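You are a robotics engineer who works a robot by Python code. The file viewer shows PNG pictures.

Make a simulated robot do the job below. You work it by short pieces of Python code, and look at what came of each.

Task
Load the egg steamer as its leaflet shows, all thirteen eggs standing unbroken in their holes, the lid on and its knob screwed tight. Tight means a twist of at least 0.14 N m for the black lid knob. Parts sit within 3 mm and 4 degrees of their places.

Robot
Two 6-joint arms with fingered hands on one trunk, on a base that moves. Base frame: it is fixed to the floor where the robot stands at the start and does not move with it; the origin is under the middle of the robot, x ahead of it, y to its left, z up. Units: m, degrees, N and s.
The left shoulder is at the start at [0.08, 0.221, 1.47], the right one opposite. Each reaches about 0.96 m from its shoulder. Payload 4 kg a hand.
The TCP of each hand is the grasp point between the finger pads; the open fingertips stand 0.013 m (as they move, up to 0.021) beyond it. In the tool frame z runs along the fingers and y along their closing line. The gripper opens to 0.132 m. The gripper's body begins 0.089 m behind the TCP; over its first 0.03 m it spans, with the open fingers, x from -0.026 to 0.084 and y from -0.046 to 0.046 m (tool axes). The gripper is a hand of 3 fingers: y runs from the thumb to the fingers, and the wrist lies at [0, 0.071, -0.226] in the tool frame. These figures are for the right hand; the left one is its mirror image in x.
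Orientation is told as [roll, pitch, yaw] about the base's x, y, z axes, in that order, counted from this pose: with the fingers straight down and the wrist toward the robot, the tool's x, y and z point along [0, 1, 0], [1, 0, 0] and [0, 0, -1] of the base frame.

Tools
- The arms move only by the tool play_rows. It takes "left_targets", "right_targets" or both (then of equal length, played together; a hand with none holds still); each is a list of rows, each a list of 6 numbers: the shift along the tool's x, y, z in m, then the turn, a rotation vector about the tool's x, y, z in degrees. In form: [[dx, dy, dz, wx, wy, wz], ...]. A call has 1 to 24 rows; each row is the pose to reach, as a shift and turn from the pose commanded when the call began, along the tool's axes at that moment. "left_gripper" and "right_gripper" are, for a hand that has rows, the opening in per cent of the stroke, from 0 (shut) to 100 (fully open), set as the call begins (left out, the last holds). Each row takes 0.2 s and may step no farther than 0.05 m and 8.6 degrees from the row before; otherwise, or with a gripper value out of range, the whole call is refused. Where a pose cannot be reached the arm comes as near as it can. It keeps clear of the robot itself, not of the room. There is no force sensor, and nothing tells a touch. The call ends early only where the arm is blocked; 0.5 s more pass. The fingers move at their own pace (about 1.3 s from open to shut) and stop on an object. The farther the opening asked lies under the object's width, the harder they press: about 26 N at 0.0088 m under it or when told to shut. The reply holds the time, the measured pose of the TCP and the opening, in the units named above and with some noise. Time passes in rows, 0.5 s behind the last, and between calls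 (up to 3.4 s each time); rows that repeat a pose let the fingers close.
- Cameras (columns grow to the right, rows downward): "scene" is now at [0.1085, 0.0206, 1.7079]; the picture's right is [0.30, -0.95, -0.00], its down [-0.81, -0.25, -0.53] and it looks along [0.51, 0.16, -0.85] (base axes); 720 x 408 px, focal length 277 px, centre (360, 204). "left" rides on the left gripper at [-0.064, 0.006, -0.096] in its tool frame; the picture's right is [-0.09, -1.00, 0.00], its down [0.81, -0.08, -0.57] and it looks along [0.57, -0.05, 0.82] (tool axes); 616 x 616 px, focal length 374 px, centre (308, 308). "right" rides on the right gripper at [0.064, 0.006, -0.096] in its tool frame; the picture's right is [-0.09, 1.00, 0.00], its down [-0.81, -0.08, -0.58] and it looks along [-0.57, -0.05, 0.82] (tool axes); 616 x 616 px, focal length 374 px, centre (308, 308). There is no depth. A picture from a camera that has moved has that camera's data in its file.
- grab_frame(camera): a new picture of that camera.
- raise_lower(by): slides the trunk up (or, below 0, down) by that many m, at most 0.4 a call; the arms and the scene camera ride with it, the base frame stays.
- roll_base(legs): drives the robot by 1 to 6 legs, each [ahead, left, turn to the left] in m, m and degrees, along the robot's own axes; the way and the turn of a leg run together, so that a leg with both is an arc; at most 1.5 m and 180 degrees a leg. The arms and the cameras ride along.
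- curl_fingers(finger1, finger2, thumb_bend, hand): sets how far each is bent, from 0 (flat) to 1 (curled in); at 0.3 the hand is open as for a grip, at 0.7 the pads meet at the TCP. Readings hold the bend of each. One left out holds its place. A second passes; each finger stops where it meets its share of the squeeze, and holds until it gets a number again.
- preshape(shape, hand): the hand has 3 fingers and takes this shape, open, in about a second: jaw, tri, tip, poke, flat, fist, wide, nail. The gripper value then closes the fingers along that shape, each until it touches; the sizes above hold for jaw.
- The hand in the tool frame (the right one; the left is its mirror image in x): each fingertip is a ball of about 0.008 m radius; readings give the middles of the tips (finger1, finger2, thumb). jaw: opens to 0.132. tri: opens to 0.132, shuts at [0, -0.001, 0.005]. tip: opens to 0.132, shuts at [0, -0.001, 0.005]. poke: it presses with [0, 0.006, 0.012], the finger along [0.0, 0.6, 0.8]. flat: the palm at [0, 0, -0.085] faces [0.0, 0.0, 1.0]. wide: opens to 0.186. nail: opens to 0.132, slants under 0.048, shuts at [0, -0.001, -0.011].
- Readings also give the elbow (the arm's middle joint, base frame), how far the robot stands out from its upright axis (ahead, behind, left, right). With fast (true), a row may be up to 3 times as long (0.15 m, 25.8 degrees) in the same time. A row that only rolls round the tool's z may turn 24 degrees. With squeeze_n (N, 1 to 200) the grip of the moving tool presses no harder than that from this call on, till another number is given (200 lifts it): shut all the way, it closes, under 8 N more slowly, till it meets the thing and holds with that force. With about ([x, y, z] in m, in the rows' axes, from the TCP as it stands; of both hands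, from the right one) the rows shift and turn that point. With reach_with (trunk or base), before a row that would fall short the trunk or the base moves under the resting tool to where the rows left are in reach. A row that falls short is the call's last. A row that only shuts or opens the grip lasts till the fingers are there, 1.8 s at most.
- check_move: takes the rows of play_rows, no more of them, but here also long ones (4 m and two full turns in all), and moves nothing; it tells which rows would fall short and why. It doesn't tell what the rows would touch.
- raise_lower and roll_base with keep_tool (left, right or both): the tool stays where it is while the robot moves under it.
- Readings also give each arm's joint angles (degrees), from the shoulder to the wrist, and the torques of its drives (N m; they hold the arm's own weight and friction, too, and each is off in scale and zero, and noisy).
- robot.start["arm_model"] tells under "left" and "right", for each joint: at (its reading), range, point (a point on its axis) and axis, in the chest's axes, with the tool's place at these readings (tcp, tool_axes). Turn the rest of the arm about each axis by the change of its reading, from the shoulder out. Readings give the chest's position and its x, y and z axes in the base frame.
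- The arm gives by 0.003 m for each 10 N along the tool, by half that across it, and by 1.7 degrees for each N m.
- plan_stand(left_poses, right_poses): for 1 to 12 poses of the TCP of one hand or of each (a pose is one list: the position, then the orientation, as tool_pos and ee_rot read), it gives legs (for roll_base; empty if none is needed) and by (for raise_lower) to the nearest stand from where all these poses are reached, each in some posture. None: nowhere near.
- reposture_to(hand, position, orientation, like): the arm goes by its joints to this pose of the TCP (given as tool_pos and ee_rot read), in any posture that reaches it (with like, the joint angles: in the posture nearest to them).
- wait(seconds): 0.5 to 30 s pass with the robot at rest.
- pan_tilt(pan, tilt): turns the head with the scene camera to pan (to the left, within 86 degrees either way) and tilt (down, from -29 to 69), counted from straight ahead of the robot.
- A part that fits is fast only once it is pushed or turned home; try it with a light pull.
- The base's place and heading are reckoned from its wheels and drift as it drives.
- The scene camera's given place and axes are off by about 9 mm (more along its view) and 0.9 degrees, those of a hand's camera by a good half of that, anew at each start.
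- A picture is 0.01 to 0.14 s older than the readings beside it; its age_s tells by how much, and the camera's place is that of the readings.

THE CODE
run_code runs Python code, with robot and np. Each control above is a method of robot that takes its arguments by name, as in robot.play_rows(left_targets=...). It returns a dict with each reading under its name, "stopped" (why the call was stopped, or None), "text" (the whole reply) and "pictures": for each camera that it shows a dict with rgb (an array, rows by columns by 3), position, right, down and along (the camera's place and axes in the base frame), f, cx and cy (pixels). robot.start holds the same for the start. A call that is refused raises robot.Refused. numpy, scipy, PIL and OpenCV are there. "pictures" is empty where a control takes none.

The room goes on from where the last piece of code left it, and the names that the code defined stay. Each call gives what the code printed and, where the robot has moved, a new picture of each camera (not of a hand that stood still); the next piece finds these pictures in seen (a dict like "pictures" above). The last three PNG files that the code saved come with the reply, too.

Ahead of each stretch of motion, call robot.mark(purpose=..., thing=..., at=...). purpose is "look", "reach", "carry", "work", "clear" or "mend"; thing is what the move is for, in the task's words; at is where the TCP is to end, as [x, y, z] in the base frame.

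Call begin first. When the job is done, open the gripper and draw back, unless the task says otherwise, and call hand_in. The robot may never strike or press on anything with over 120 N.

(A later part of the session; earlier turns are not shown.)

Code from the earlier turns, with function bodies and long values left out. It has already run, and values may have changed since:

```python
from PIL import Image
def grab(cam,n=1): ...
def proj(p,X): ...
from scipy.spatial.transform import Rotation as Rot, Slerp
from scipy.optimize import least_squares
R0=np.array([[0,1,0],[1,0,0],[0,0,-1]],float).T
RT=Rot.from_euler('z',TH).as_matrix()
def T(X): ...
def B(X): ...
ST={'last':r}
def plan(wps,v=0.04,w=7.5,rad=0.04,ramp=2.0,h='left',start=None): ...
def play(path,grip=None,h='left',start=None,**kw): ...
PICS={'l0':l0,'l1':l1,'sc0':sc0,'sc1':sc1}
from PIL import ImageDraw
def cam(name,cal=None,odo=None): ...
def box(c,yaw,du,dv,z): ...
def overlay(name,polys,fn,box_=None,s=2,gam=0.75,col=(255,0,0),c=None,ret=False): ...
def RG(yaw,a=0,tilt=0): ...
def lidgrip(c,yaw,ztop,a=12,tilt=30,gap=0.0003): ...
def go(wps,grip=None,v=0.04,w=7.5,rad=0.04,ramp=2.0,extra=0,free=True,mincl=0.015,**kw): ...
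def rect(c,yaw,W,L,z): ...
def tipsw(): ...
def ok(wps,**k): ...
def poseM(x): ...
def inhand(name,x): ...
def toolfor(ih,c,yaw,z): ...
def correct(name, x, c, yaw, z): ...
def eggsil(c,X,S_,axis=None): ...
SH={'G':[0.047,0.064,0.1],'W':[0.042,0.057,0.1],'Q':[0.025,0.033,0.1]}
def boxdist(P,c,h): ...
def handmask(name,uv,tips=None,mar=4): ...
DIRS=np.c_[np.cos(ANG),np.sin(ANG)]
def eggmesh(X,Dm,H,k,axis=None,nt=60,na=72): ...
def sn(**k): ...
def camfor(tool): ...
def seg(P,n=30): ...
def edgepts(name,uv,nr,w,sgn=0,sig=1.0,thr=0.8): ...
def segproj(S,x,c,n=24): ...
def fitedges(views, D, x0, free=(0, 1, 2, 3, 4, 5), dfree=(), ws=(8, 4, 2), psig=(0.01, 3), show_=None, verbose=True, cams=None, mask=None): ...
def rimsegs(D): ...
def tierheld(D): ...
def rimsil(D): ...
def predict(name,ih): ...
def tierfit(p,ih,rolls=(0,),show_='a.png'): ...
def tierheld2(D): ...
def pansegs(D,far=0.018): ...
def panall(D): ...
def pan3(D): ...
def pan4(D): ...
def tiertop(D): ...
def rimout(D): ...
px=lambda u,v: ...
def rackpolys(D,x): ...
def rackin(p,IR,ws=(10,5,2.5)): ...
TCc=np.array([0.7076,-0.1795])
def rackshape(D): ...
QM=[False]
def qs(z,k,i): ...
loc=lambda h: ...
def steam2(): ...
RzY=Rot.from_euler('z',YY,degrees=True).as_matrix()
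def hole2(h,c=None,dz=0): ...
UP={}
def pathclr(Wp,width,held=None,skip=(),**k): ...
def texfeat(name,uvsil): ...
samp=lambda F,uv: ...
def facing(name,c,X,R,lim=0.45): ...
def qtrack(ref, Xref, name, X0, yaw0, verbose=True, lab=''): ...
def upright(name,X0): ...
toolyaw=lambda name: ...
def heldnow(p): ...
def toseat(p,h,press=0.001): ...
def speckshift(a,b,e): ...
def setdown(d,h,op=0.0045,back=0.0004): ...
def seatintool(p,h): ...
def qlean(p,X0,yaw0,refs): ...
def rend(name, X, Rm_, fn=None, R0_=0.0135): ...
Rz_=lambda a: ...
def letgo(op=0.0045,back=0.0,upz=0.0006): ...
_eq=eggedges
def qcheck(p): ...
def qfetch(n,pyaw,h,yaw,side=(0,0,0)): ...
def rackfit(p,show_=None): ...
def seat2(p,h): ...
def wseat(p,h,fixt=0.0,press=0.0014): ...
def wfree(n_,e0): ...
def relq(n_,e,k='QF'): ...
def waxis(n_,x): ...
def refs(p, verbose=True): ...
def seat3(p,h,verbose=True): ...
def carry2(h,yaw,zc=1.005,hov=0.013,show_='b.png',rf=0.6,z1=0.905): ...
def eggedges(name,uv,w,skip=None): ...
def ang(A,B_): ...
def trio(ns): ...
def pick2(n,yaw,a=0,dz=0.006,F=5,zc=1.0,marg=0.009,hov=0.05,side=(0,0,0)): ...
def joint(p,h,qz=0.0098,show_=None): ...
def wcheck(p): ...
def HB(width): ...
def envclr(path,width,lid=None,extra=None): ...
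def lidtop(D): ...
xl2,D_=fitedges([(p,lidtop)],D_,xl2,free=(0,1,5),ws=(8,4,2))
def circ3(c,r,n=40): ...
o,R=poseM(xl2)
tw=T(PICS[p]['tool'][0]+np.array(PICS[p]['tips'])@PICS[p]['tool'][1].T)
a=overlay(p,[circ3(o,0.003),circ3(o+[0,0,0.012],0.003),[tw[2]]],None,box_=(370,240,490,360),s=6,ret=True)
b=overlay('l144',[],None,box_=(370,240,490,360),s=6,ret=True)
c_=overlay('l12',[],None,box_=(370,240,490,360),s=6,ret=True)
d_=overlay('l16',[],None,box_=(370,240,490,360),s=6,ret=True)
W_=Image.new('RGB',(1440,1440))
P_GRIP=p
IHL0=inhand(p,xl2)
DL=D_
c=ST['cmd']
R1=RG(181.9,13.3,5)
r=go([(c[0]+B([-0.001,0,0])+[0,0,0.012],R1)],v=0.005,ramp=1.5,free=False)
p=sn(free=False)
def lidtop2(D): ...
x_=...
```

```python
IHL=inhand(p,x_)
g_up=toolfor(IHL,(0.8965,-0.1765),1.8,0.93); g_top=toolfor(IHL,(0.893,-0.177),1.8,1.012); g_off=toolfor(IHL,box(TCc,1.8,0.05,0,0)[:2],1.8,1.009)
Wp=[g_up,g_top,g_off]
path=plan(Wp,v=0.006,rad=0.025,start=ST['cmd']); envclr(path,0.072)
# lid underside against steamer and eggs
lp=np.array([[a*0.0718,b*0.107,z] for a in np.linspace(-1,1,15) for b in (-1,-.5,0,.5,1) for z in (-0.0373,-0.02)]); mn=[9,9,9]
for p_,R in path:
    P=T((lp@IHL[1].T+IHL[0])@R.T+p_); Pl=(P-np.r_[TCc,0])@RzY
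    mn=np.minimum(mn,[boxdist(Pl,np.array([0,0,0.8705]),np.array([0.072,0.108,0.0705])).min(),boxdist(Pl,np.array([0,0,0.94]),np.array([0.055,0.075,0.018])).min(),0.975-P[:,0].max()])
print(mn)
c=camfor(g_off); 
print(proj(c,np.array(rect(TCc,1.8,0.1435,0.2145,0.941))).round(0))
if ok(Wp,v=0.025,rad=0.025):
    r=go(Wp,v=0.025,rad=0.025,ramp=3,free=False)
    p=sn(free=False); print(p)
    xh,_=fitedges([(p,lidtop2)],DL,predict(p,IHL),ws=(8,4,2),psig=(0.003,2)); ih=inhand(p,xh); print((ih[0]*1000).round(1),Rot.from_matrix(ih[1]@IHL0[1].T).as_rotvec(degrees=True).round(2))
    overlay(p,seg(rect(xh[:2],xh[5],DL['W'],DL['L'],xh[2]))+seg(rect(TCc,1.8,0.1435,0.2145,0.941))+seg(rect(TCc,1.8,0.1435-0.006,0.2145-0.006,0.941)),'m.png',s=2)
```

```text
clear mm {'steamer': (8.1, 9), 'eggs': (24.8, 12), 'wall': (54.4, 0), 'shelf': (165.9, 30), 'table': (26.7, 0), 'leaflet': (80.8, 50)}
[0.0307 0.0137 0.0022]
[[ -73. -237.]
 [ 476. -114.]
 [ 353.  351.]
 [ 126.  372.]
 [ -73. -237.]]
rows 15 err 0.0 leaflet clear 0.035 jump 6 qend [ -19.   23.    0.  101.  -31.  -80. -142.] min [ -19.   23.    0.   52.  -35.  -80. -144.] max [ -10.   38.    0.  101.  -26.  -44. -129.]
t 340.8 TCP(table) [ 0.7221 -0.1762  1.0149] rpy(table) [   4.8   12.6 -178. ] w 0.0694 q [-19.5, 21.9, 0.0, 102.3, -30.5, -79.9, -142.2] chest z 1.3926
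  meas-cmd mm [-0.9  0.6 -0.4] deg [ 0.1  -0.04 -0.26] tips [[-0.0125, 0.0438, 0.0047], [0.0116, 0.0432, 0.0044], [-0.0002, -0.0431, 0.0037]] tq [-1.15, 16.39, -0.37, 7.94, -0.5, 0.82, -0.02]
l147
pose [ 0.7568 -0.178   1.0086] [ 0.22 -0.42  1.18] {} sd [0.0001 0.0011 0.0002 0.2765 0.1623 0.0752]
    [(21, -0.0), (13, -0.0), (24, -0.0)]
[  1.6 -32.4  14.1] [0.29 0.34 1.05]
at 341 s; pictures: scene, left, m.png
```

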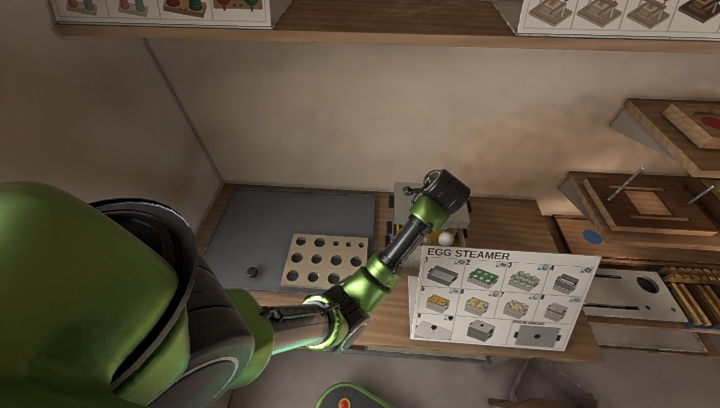

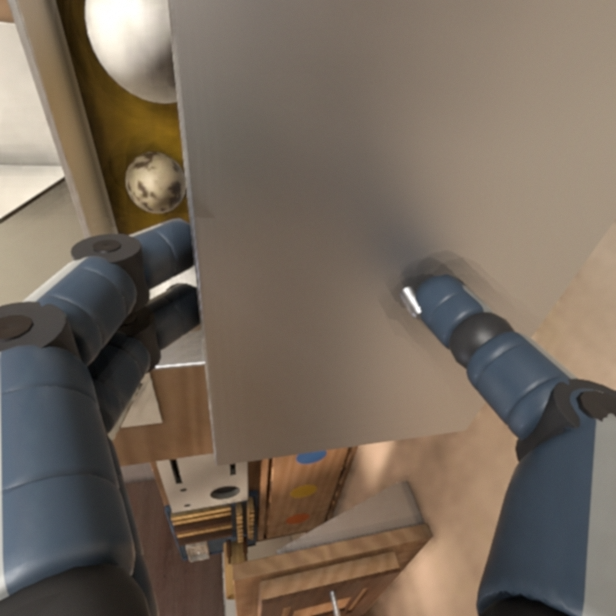

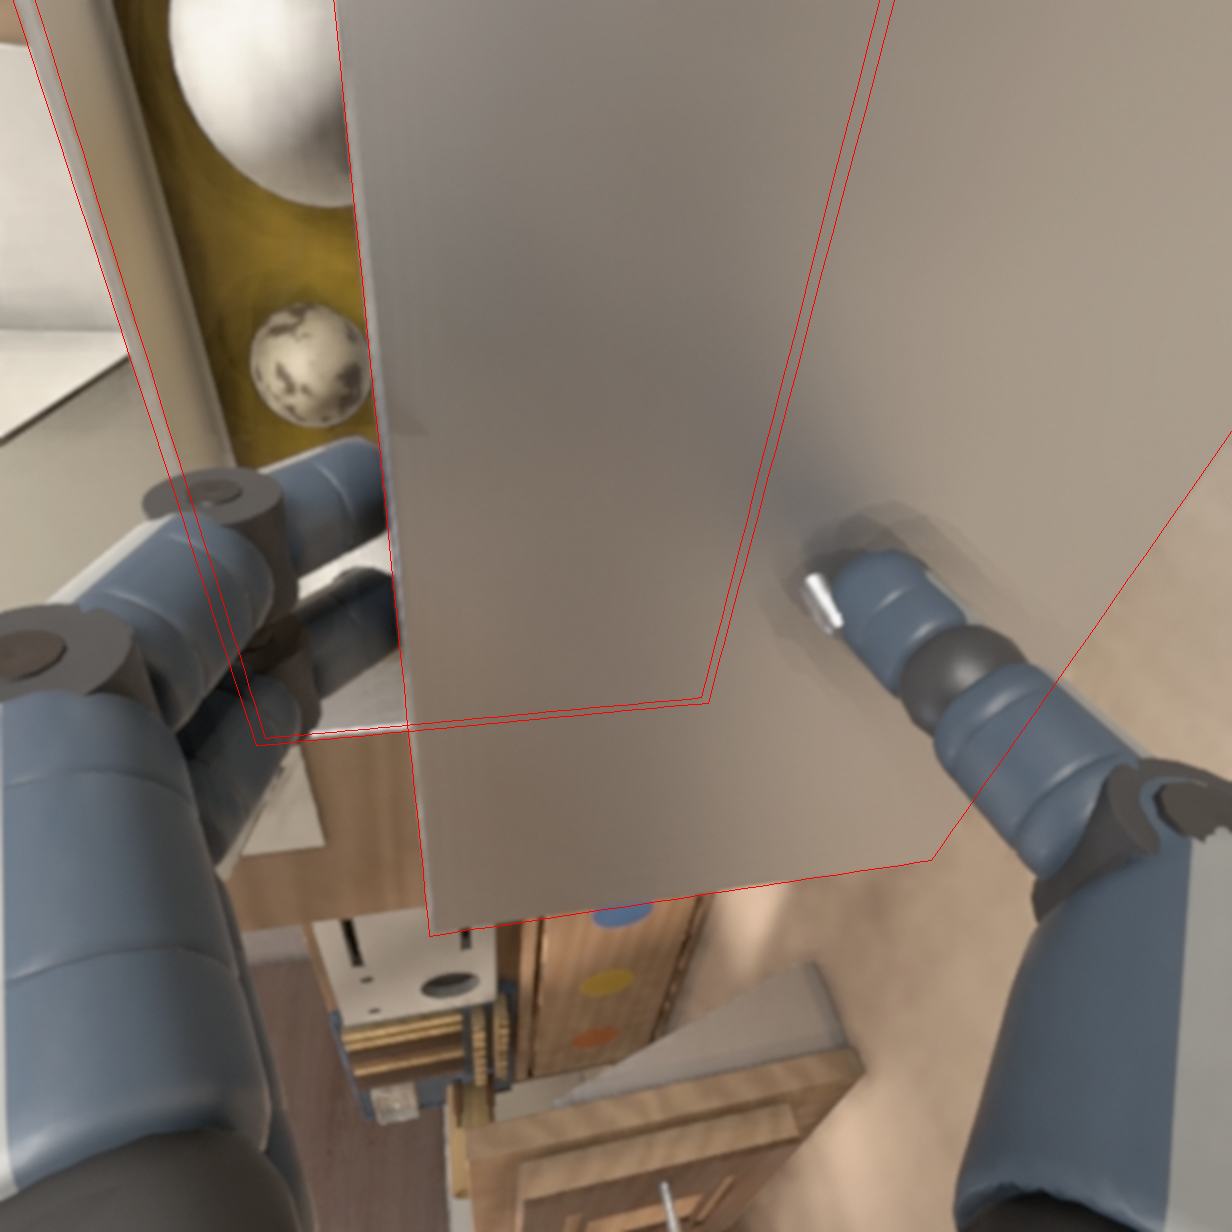

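```python
def tiernear(D):
    w,l=D['W']/2,D['L']/2
    return [((-w,0.0,0),(-w,0.075,0),(-1,0,0),1,1),((-w+0.016,-l,0),(-w+0.046,-l,0),(0,-1,0),-1,1)]
xt,_=fitedges([(p,tiernear)],dict(W=0.1425,L=0.2145),[*TCc,0.941,0,0,1.8],free=(0,1,5),ws=(4,2,1.5))
xh2,_=fitedges([(p,lidtop2)],DL,xh,ws=(3,2),psig=(0.003,2))
o,R=poseM(xh2)
a=overlay(p,seg(rect(xt[:2],xt[5],0.1425,0.2145,0.941)),None,box_=(0,0,240,240),s=3,ret=True)
b=overlay(p,seg(rect(xt[:2],xt[5],0.1425,0.2145,0.941)),None,box_=(130,320,220,410),s=8,ret=True)
c_=overlay(p,[[R@(x-[0,0,0])+o for x in circ3([0,0,z],0.003)] for z in (0,0.012)],None,box_=(370,240,490,360),s=6,ret=True)
d_=overlay(p,[],None,box_=(130,320,220,410),s=8,ret=True)
W_=Image.new('RGB',(1440,1440)); W_.paste(a,(0,0)); W_.paste(b,(720,0)); W_.paste(c_,(0,720)); W_.paste(d_,(720,720)); W_.save('m.png')
print(cam(p)['position'])
```

```text
pose [ 0.7074 -0.178   0.941 ] [0.   0.   1.98] {} sd [0.0002 0.0002 0.2627]
    [(16, -0.0), (24, -0.0)]
pose [ 0.7568 -0.1781  1.0086] [ 0.24 -0.42  1.18] {} sd [0.0001 0.0011 0.0002 0.271  0.158  0.0746]
    [(20, -0.0), (13, 0.0), (24, -0.0)]
[ 0.6901 -0.1022  1.1019]
at 341 s; pictures: m.png
```

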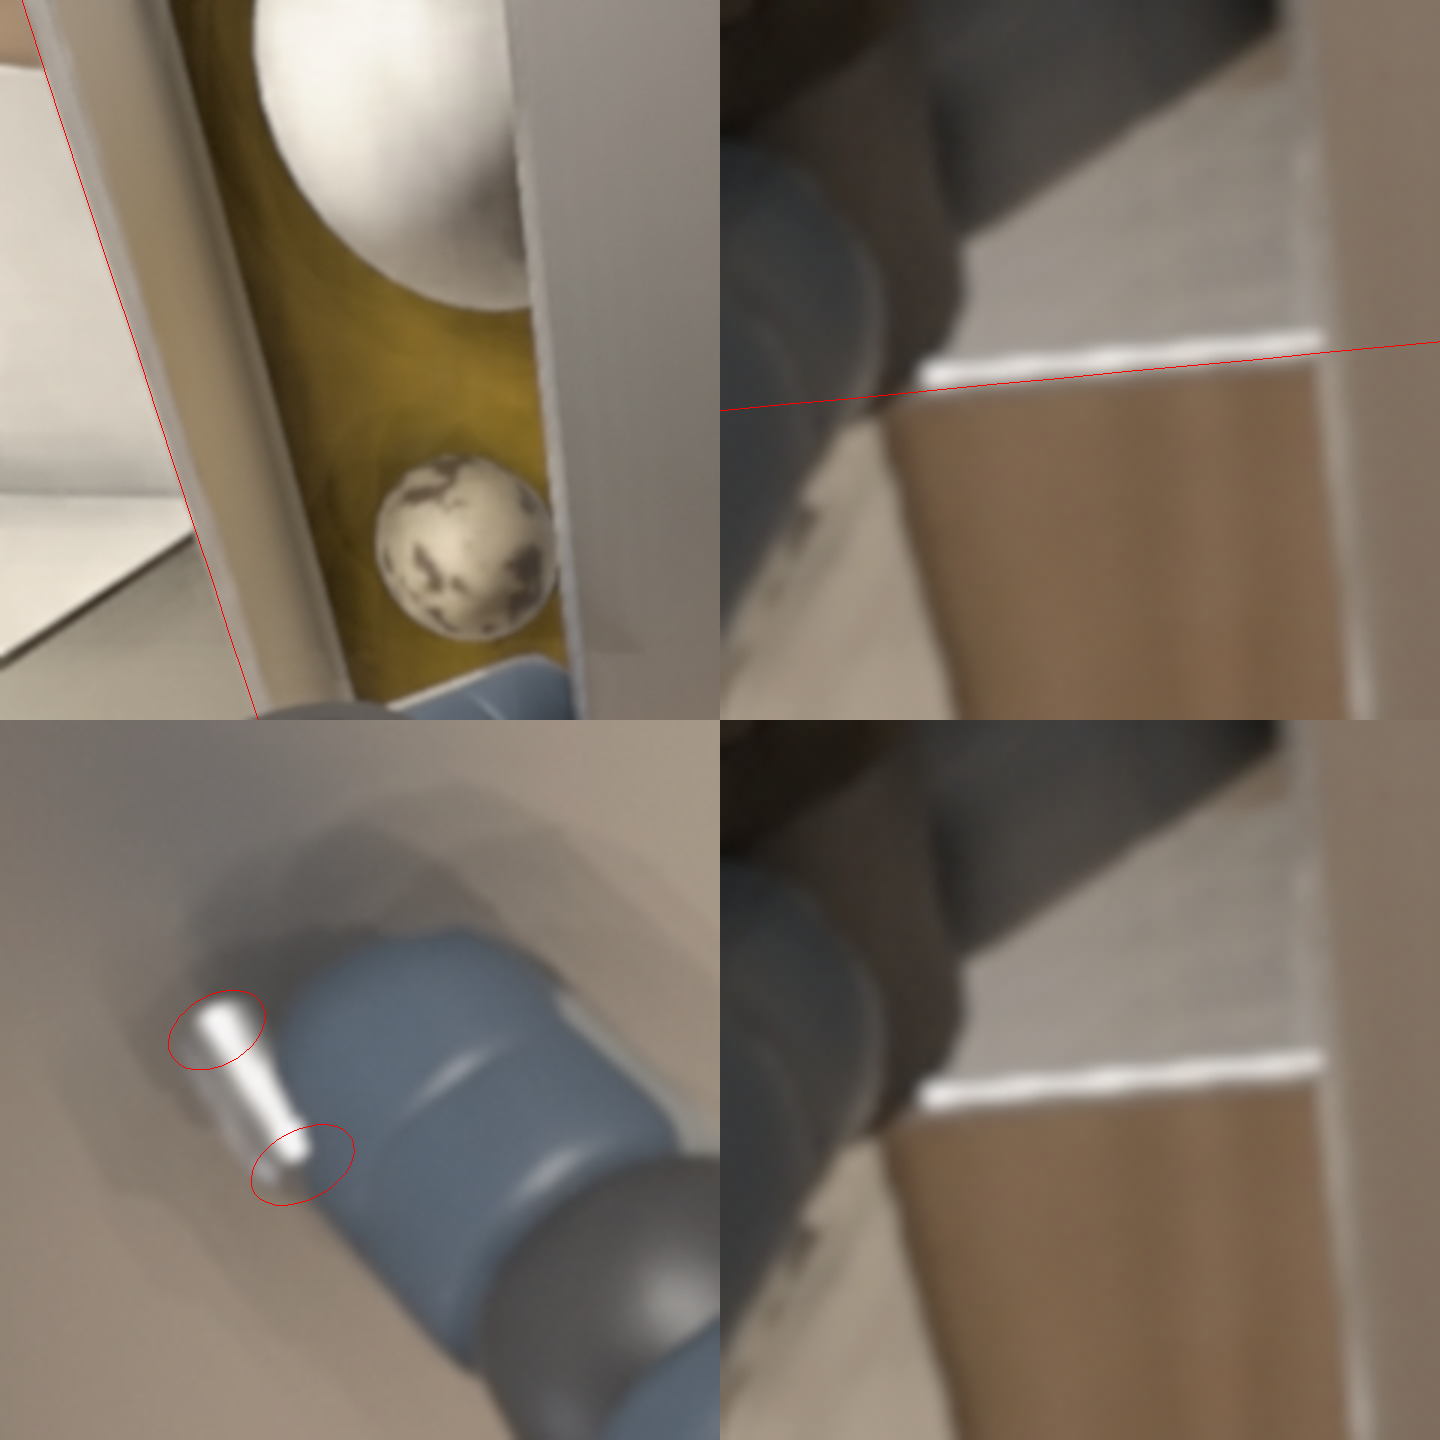

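```python
TT=np.array([0.7075,-0.1785]); TY=1.9
g1=correct(p,xh2,TT,TY,1.006); g2=correct(p,xh2,TT,TY,0.9815)
Wp=[g1,g2]
if ok(Wp,v=0.018,rad=0.012):
    r=go(Wp,v=0.018,rad=0.012,ramp=2.5,free=False)
    IHL=inhand(p,xh2)
    p=sn(free=False); print(p)
    xh,_=fitedges([(p,lidtop2)],DL,predict(p,IHL),ws=(8,4,2),psig=(0.003,2)); ih=inhand(p,xh); print((ih[0]*1000).round(1),Rot.from_matrix(ih[1]@IHL0[1].T).as_rotvec(degrees=True).round(2))
    s_=grab('scene',6); Image.fromarray(s_['rgb'].astype(np.uint8)).crop((370,180,490,290)).resize((1200,1100),Image.BICUBIC).save('m.png')
```

```text
rows 7 err 0.0 leaflet clear 0.034 jump 2 qend [ -24.   17.    0.  106.  -33.  -81. -138.] min [ -24.   17.    0.  102.  -33.  -84. -142.] max [ -20.   23.    0.  107.  -31.  -81. -138.]
t 342.9 TCP(table) [ 0.6732 -0.1778  0.9872] rpy(table) [   5.    12.3 -177.2] w 0.0122 q [-23.7, 15.6, 0.0, 106.9, -33.8, -80.7, -137.5] chest z 1.3937
  meas-cmd mm [-0.6 -0.1 -1.2] deg [ 0.15 -0.17 -0.22] tips [[-0.0121, 0.0146, 0.005], [0.0119, 0.0141, 0.0047], [0.0004, -0.0138, 0.0039]] tq [-0.47, 12.84, -0.34, 6.24, -0.25, 0.47, -0.03]
l148
pose [ 0.7096 -0.1936  0.981 ] [3.29 0.18 1.56] {} sd [0.0001 0.0016 0.0003 0.3338 0.1787 0.0943]
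    [(16, 0.0), (11, 0.0), (22, 0.0)]
[ 16.8 -33.5  15.4] [-0.05 -2.85  2.16]
at 343 s; pictures: scene, left, m.png
```

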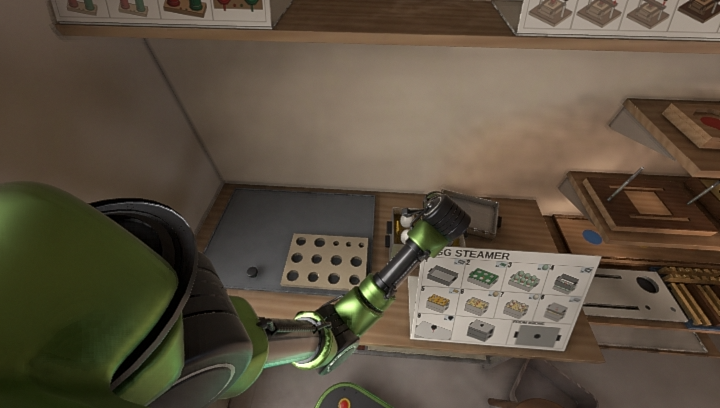

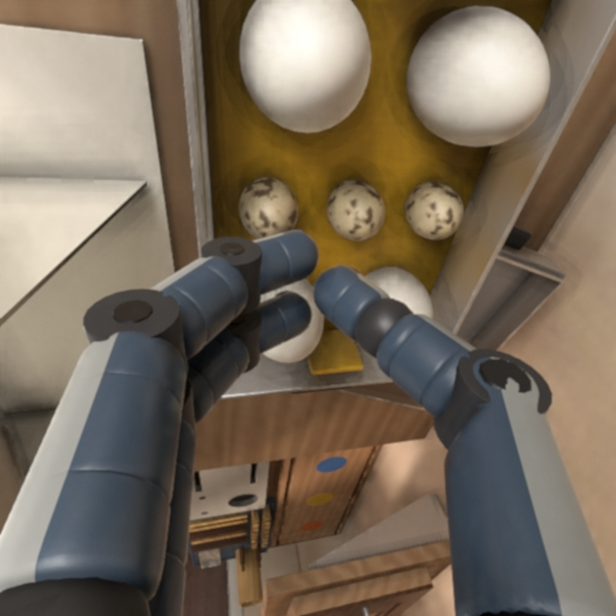

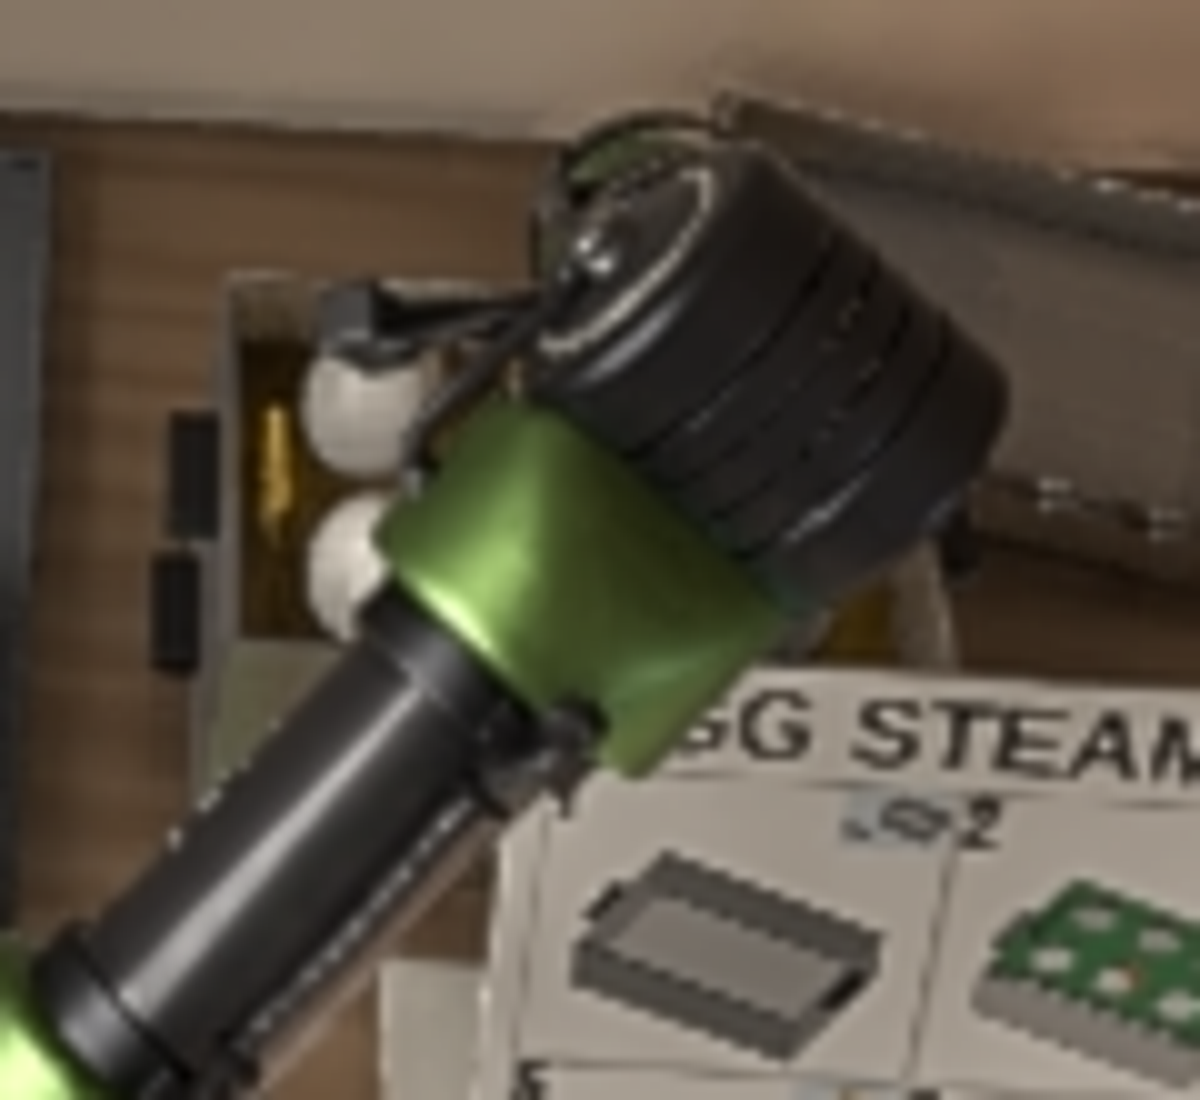

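```python
wcheck(p); qcheck(p)
P_FALL=p
overlay(p,seg(rect(TT,TY,0.1425,0.2145,0.941))+[[hole2(k)] for k in UP],'m.png',s=2)
Image.fromarray(s_['rgb'].astype(np.uint8)).crop((410,170,530,260)).resize((1440,1080),Image.BICUBIC).save('m2.png')
```

```text
    WNR lean -4.6 +- 1.7 about [ 0.27 -0.96] view 44.0 n 47 off [ 0.5 -0.4 -0.8]
    WFL lean 6.0 +- 1.1 about [ 0.99 -0.15] view 34.0 n 50 off [ 1.4 -1.4 -3.9]
    WNL lean 1.9 +- 1.5 about [ 0.89 -0.46] view 14.0 n 67 off [-0.2 -0.7 -1.2]
  egg [ 0.7487 -0.1761  0.9211] tilt [ 0. -0.] sd [0.3 0.2 0.4] [0. 0.] n 83 mad 0.47
QF lean [[-0.8, -0.9], [-0.8, -0.7], [-1.4, -1.0], [-0.3, -0.8]] off seat mm [-0.9  1.2  1.2]
  egg [ 0.7077 -0.1776  0.9213] tilt [-0.  0.] sd [0.2 0.2 0.3] [0. 0.] n 91 mad 0.33
QM lean [[-1.0, 1.4], [-0.9, 1.6], [-1.7, 1.4], [-0.6, 1.6]] off seat mm [-0.7  1.   1.4]
at 343 s; pictures: m.png, m2.png
```

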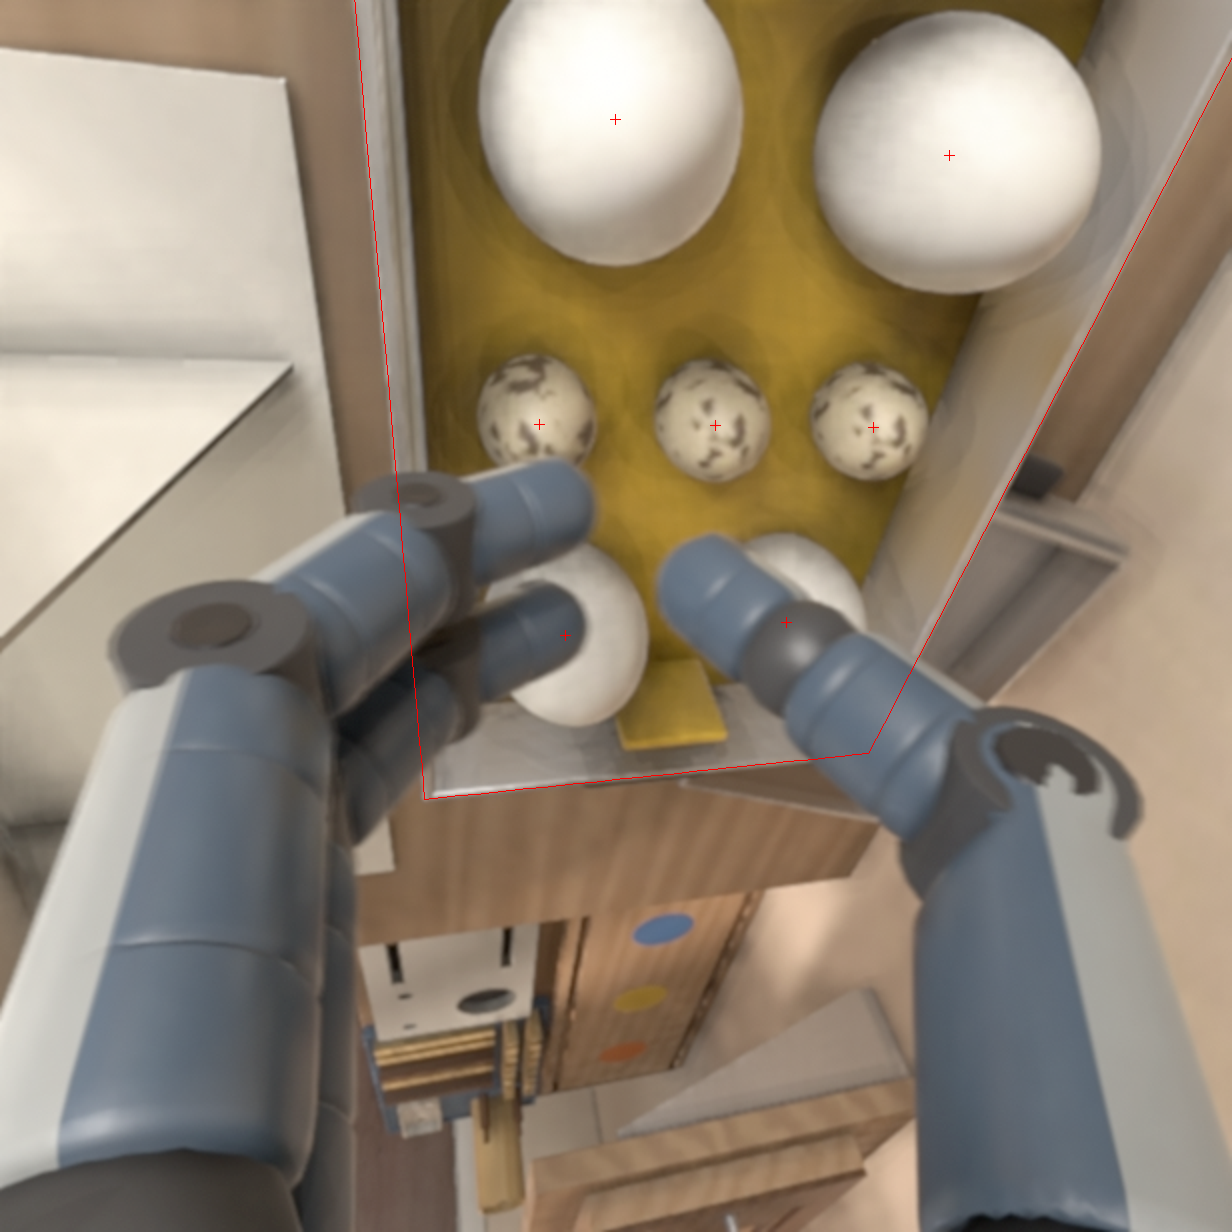

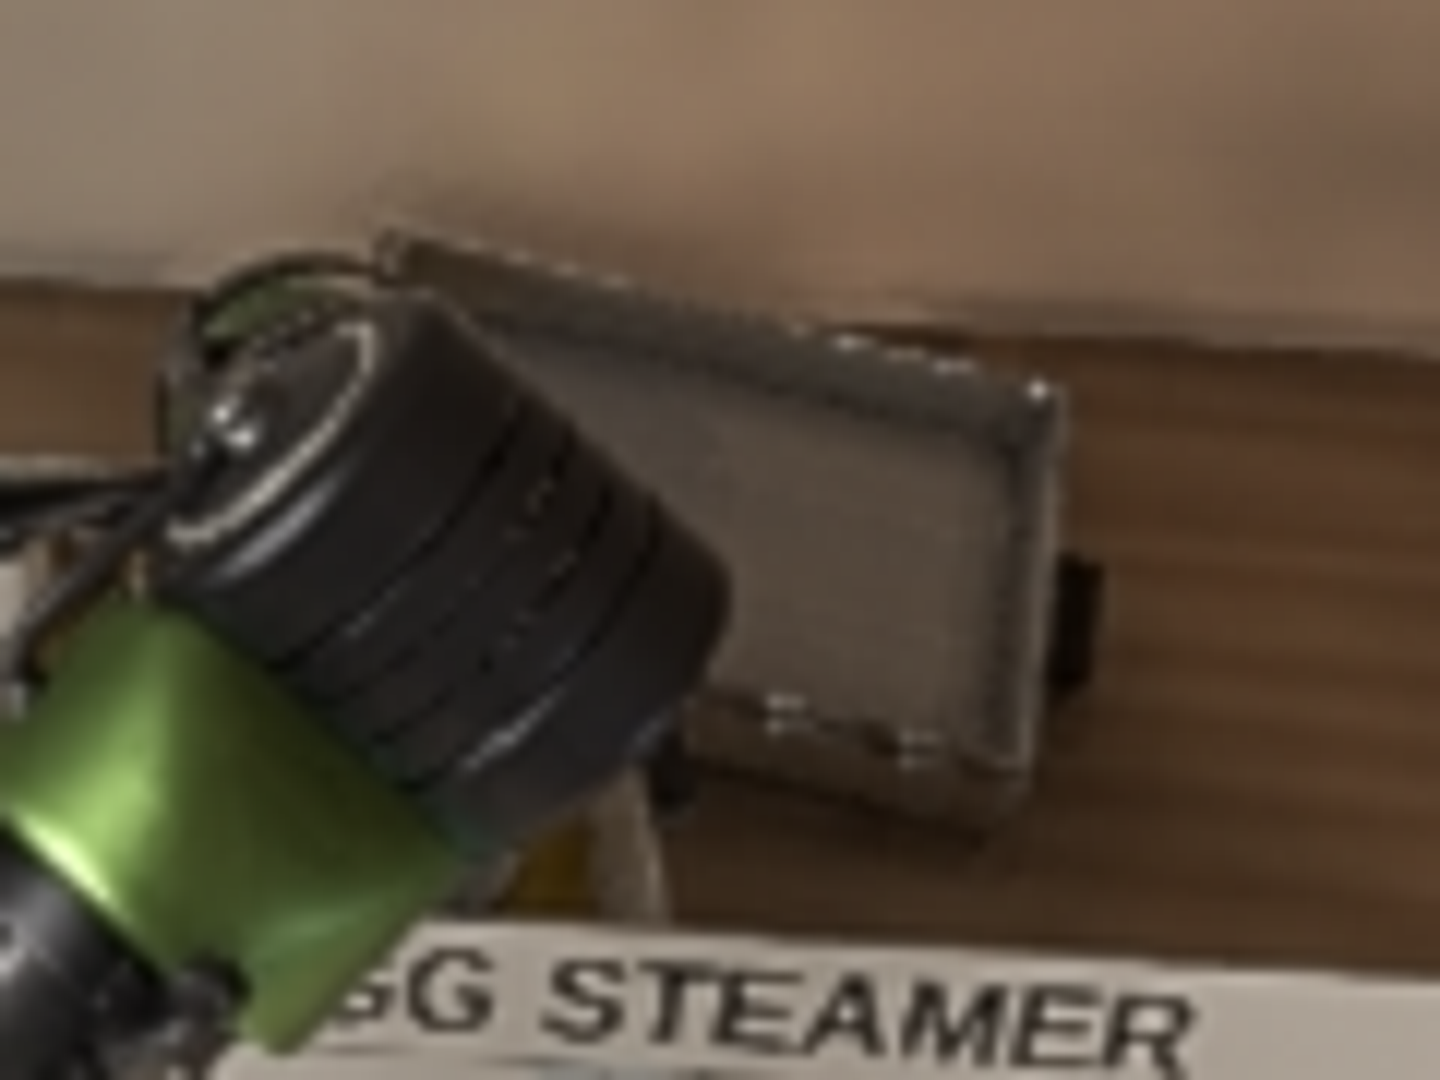

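```python
def sheet(names,fn,sz=308,nc=4):
    W_=Image.new('RGB',(sz*nc,sz*int(np.ceil(len(names)/nc))))
    for i,n in enumerate(names):
        im=Image.fromarray(PICS[n]['rgb'].astype(np.uint8)).resize((sz,sz)); ImageDraw.Draw(im).text((4,4),n,fill=(255,255,0)); W_.paste(im,((i%nc)*sz,(i//nc)*sz))
    W_.save(fn)
sheet([n for n in ['l%d'%i for i in range(56,81)] if n in PICS],'m.png',sz=280,nc=5)
sheet([n for n in ['l%d'%i for i in range(118,143)] if n in PICS],'m2.png',sz=280,nc=5)
for n in ['l%d'%i for i in range(118,143)]:
    if n in PICS: print(n,T(PICS[n]['tool'][0]).round(4),Rot.from_matrix(R0.T@RT.T@PICS[n]['tool'][1]).as_euler('ZXY',degrees=True).round(0),np.round(PICS[n]['tips'][2][1],4))
```

```text
l118 [ 0.7427 -0.2353  0.9404] [-124.    0.    0.] -0.0259
l119 [ 0.7423 -0.2342  0.941 ] [-124.    3.    3.] -0.0259
l120 [ 0.7423 -0.2342  0.9407] [-124.    3.    3.] -0.0311
l121 [0.6231 0.1666 0.9074] [-95.   0.   0.] -0.0311
l122 [0.6249 0.1648 0.8521] [-95.   0.   0.] -0.0324
l123 [0.6249 0.1647 0.8521] [-95.   0.   0.] -0.0257
l124 [ 0.6762 -0.2384  0.9602] [-58.  -0.   0.] -0.0257
l125 [ 0.6782 -0.2377  0.9434] [-58.  -0.   1.] -0.0257
l126 [ 0.6781 -0.2367  0.9397] [-58.  -0.   1.] -0.0257
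l127 [ 0.6782 -0.2387  0.9389] [-58.   0.   1.] -0.0306
l128 [0.6878 0.2317 0.9063] [-118.  -10.    0.] -0.0306
l129 [0.6875 0.2322 0.8513] [-118.  -10.    0.] -0.0336
l130 [0.6883 0.232  0.851 ] [-118.  -10.   -0.] -0.0268
l131 [ 0.7362 -0.1209  0.9597] [-72. -10.   0.] -0.0268
l132 [ 0.7366 -0.1209  0.9437] [-72. -10.   0.] -0.0268
l133 [ 0.7363 -0.1201  0.9395] [-72. -10.  -0.] -0.0268
l134 [ 0.7361 -0.1203  0.9393] [-72. -10.  -0.] -0.0312
l135 [0.5614 0.161  0.9054] [-120.  -10.   -0.] -0.0326
l136 [0.5613 0.1634 0.8527] [-120.  -10.   -0.] -0.033
l137 [0.5613 0.163  0.8512] [-120.  -10.   -0.] -0.027
l138 [ 0.6754 -0.1221  0.96  ] [-112.  -10.   -0.] -0.0259
l139 [ 0.6751 -0.1237  0.9441] [-112.  -10.   -0.] -0.0259
l140 [ 0.6731 -0.1245  0.9401] [-112.  -10.   -0.] -0.0259
l141 [ 0.6732 -0.1251  0.9395] [-112.  -10.   -0.] -0.0305
l142 [ 0.6735 -0.1253  1.0148] [-112.  -10.   -0.] -0.0305
at 343 s; pictures: m.png, m2.png
```

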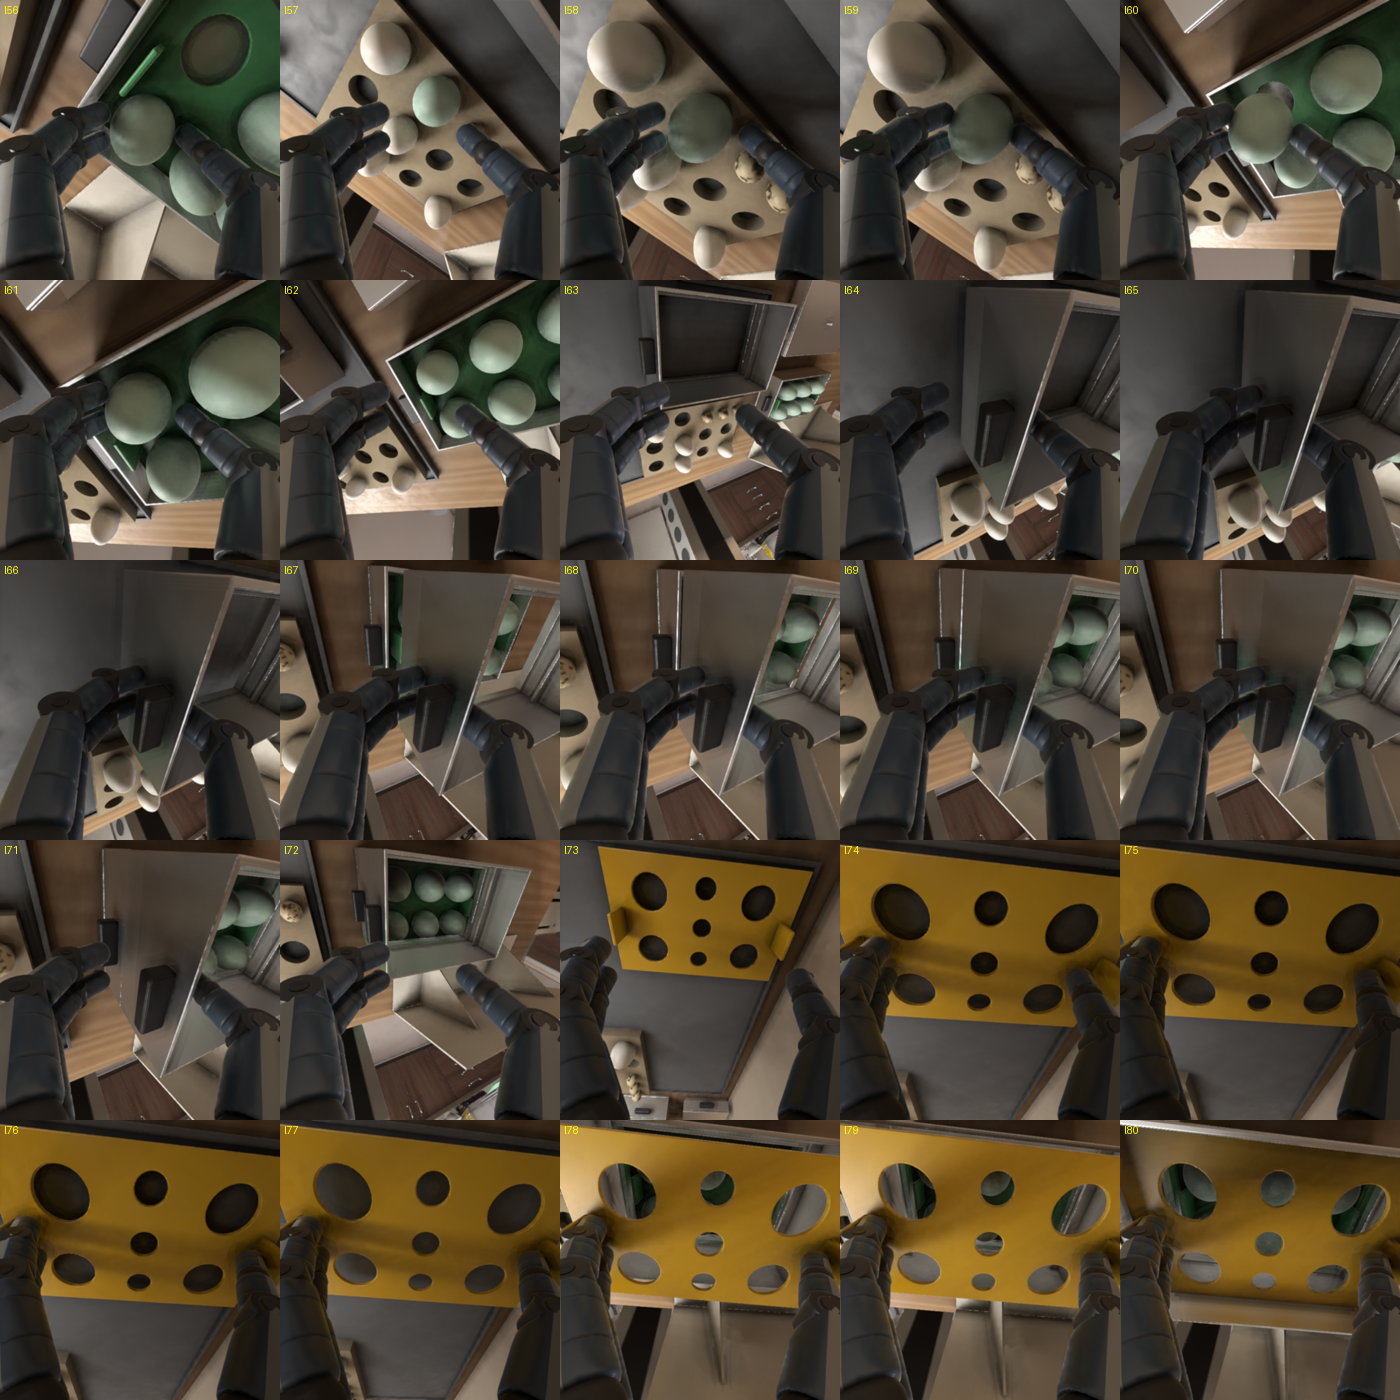

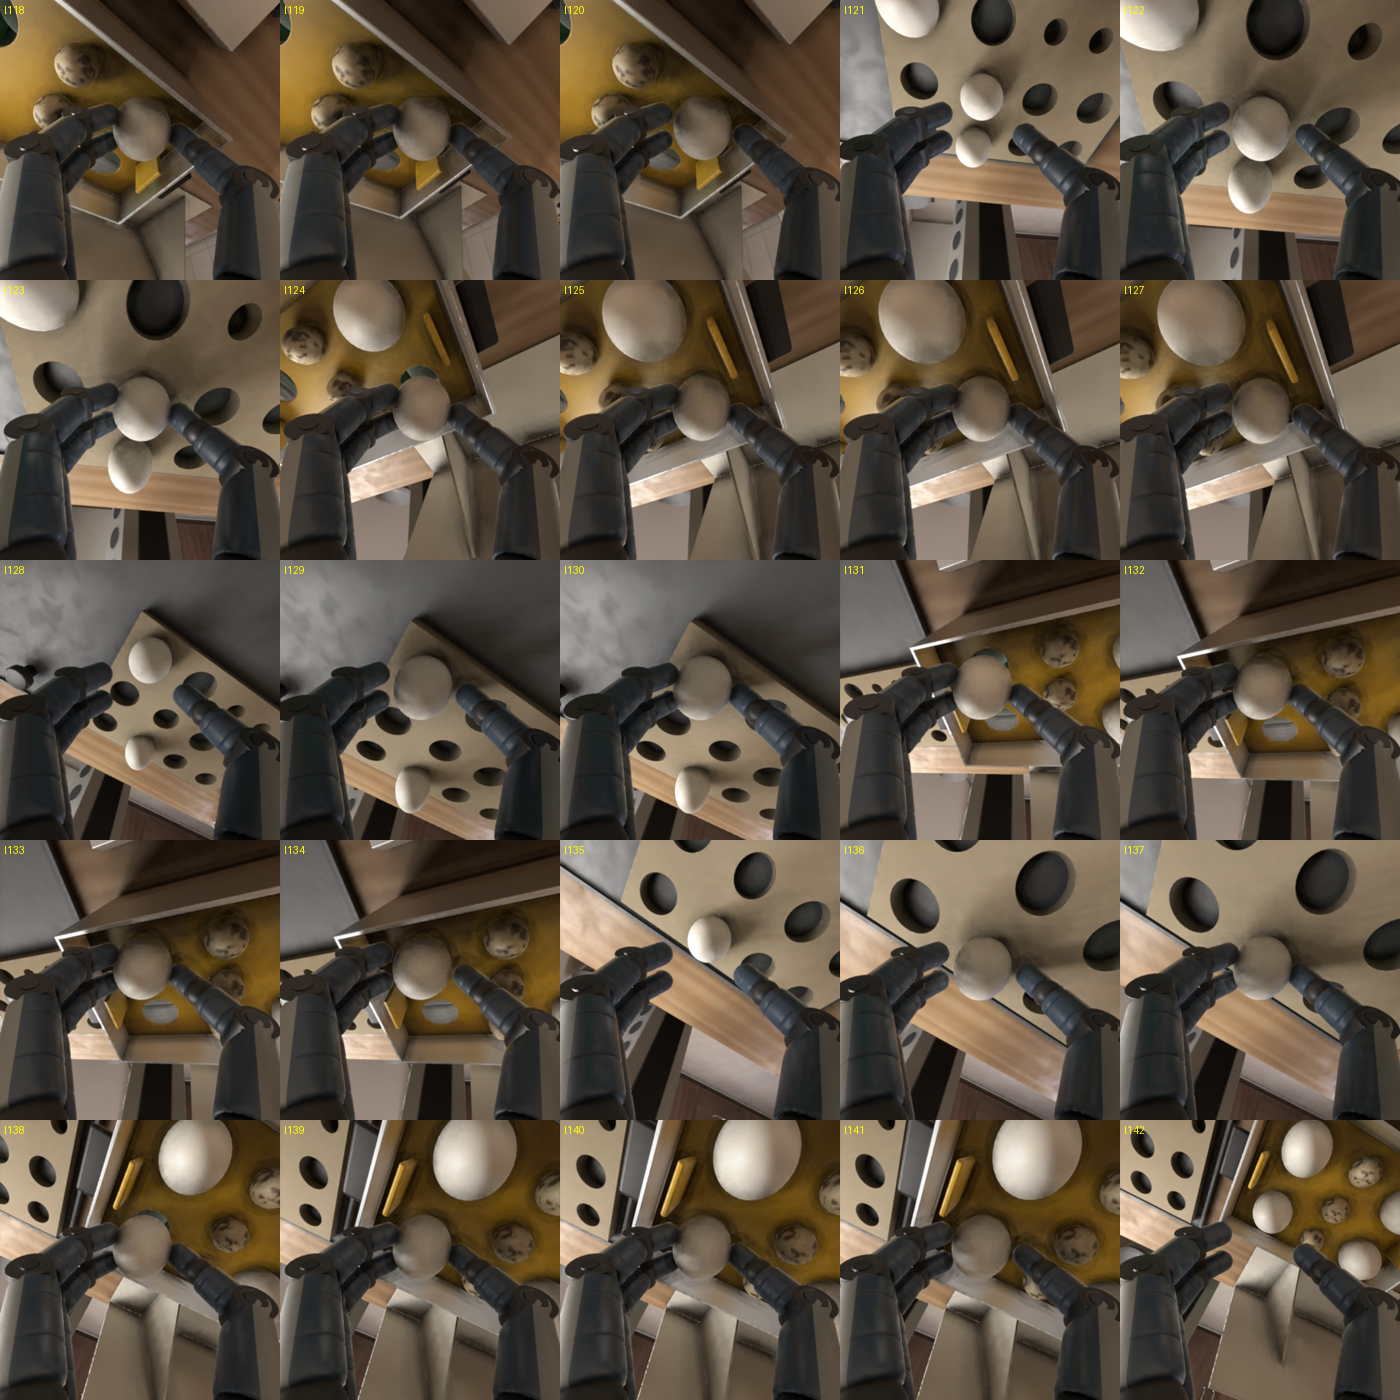

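```python
MW=eggmesh(np.zeros(3),*SH['W'],nt=44,na=60); PIV=0.005
def wpose(k,t,off): 
    Rm=Rot.from_rotvec(np.radians([-t[1],t[0],0])).as_matrix()   # t = lean toward +u, +v
    return Rm,hole2(k)-[0,0,PIV]+Rm@[0,0,PIV]+off
def wsil(c,k,t,off):
    Rm,X=wpose(k,t,off); uv=proj(c,MW@Rm.T+X); d=uv@DIRS.T; return uv[d.argmax(0)],d.max(0)
def wjoint(names,t0=None,ws=(9,5,3,2),show_=None,ks=('WFL','WNL','WFR','WNR'),qs_=('QF','QM','QN'),free=None):
    t={k:np.array((t0 or {}).get(k,(0.,0.)),float) for k in ks}; off={n:np.zeros(3) for n in names}; C={n:cam(n) for n in names}; b=np.zeros(2)
    for w in ws:
        E=[]
        for n in names:
            c=C[n]; S={k:wsil(c,k,t[k],off[n]) for k in ks if (hole2(k)-c['position'])@c['along']>0.05}
            S.update({k:eggsil(c,hole2(k)+off[n],SH['Q']) for k in qs_ if (hole2(k)-c['position'])@c['along']>0.05})
            for k,(uv,_) in S.items():
                if uv.mean(0).min()<-40 or uv.mean(0).max()>656: continue
                QM[0]=k[0]=='Q'; h,g=_eq(n,uv,min(w,5) if k[0]=='Q' else w); g=g&~handmask(n,uv)
                for j in S:
                    if j!=k and np.linalg.norm(hole2(j)-c['position'])<np.linalg.norm(hole2(k)-c['position']): g&=~((uv@DIRS.T)<S[j][1]+3).all(1)
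                if g.sum()>10: E.append((n,k,h,g))
        QM[0]=False
        def un(z): return {k:z[2*i:2*i+2] for i,k in enumerate(ks)},{n:z[2*len(ks)+3*i:2*len(ks)+3*i+3] for i,n in enumerate(names)},z[-2:]
        def f(z,split=False):
            tt,oo,bb=un(z)
            rr=[((wsil(C[n],k,tt[k],oo[n])[1]+bb[0] if k[0]=='W' else eggsil(C[n],hole2(k)+oo[n],SH['Q'])[1]+bb[1])-h)[g] for n,k,h,g in E]
            return rr if split else np.r_[np.concatenate(rr),z[:2*len(ks)]/30,z[2*len(ks):-2]/0.002,bb/0.3]
        z0=np.r_[np.concatenate([t[k] for k in ks]),np.concatenate([off[n] for n in names]),b]
        s=least_squares(f,z0,x_scale=[2]*(2*len(ks))+[.001]*(3*len(names))+[.3,.3],loss='cauchy',f_scale=max(w/4,0.6),max_nfev=12); t,off,b=un(s.x)
    sd=0.7*np.sqrt(np.diag(np.linalg.inv(s.jac.T@s.jac)))
    for i,k in enumerate(ks): print(k,'lean (u,v)',t[k].round(1),'+-',sd[2*i:2*i+2].round(1))
    print({n:(o*1000).round(1).tolist() for n,o in off.items()},b.round(1),[(n,k,int(g.sum()),round(float(np.median(abs(r_))),2)) for (n,k,h,g),r_ in zip(E,f(s.x,True))])
    if show_:
        n=names[0]; im=overlay(n,[],None,s=2,ret=True); d=ImageDraw.Draw(im)
        for n_,k,h,g in E:
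            if n_!=n: continue
            uv=(wsil(C[n],k,t[k],off[n]) if k[0]=='W' else eggsil(C[n],hole2(k)+off[n],SH['Q']))[0]*2
            d.line([tuple(a) for a in np.r_[uv,uv[:1]]],fill=(255,0,0))
            for u,v in uv[g]: d.ellipse([u-1,v-1,u+1,v+1],outline=(0,255,0))
        im.save(show_)
    return t,off
wjoint(['l142'])
tw_,_=wjoint([P_FALL],show_='m.png')
```

```text
WFL lean (u,v) [-5.  0.] +- [0.7 1.2]
WNL lean (u,v) [-3.8 -3.8] +- [0.7 0.9]
WFR lean (u,v) [ 5.2 -4.3] +- [2.1 5.3]
WNR lean (u,v) [ 0.3 -4.7] +- [0.8 0.7]
{'l142': [0.3, -0.5, -0.0]} [-0.4  0. ] [('l142', 'WFL', 80, 0.17), ('l142', 'WNL', 96, 0.31), ('l142', 'WFR', 39, 0.25), ('l142', 'WNR', 70, 0.29), ('l142', 'QF', 87, 0.53), ('l142', 'QM', 79, 0.29), ('l142', 'QN', 51, 0.44)]
WFL lean (u,v) [ 26.2 -14.2] +- [1.1 0.6]
WNL lean (u,v) [-0.5 -5.7] +- [0.7 0.7]
WFR lean (u,v) [1.8 1.8] +- [5.4 7.2]
WNR lean (u,v) [ 6.8 -3.6] +- [0.6 0.9]
{'l148': [-0.1, -0.2, -1.5]} [-0.1 -0. ] [('l148', 'WFL', 88, 0.56), ('l148', 'WNL', 67, 0.28), ('l148', 'WFR', 26, 0.18), ('l148', 'WNR', 47, 0.15), ('l148', 'QF', 82, 0.66), ('l148', 'QM', 88, 0.39), ('l148', 'QN', 57, 0.31)]
at 343 s; pictures: m.png
```

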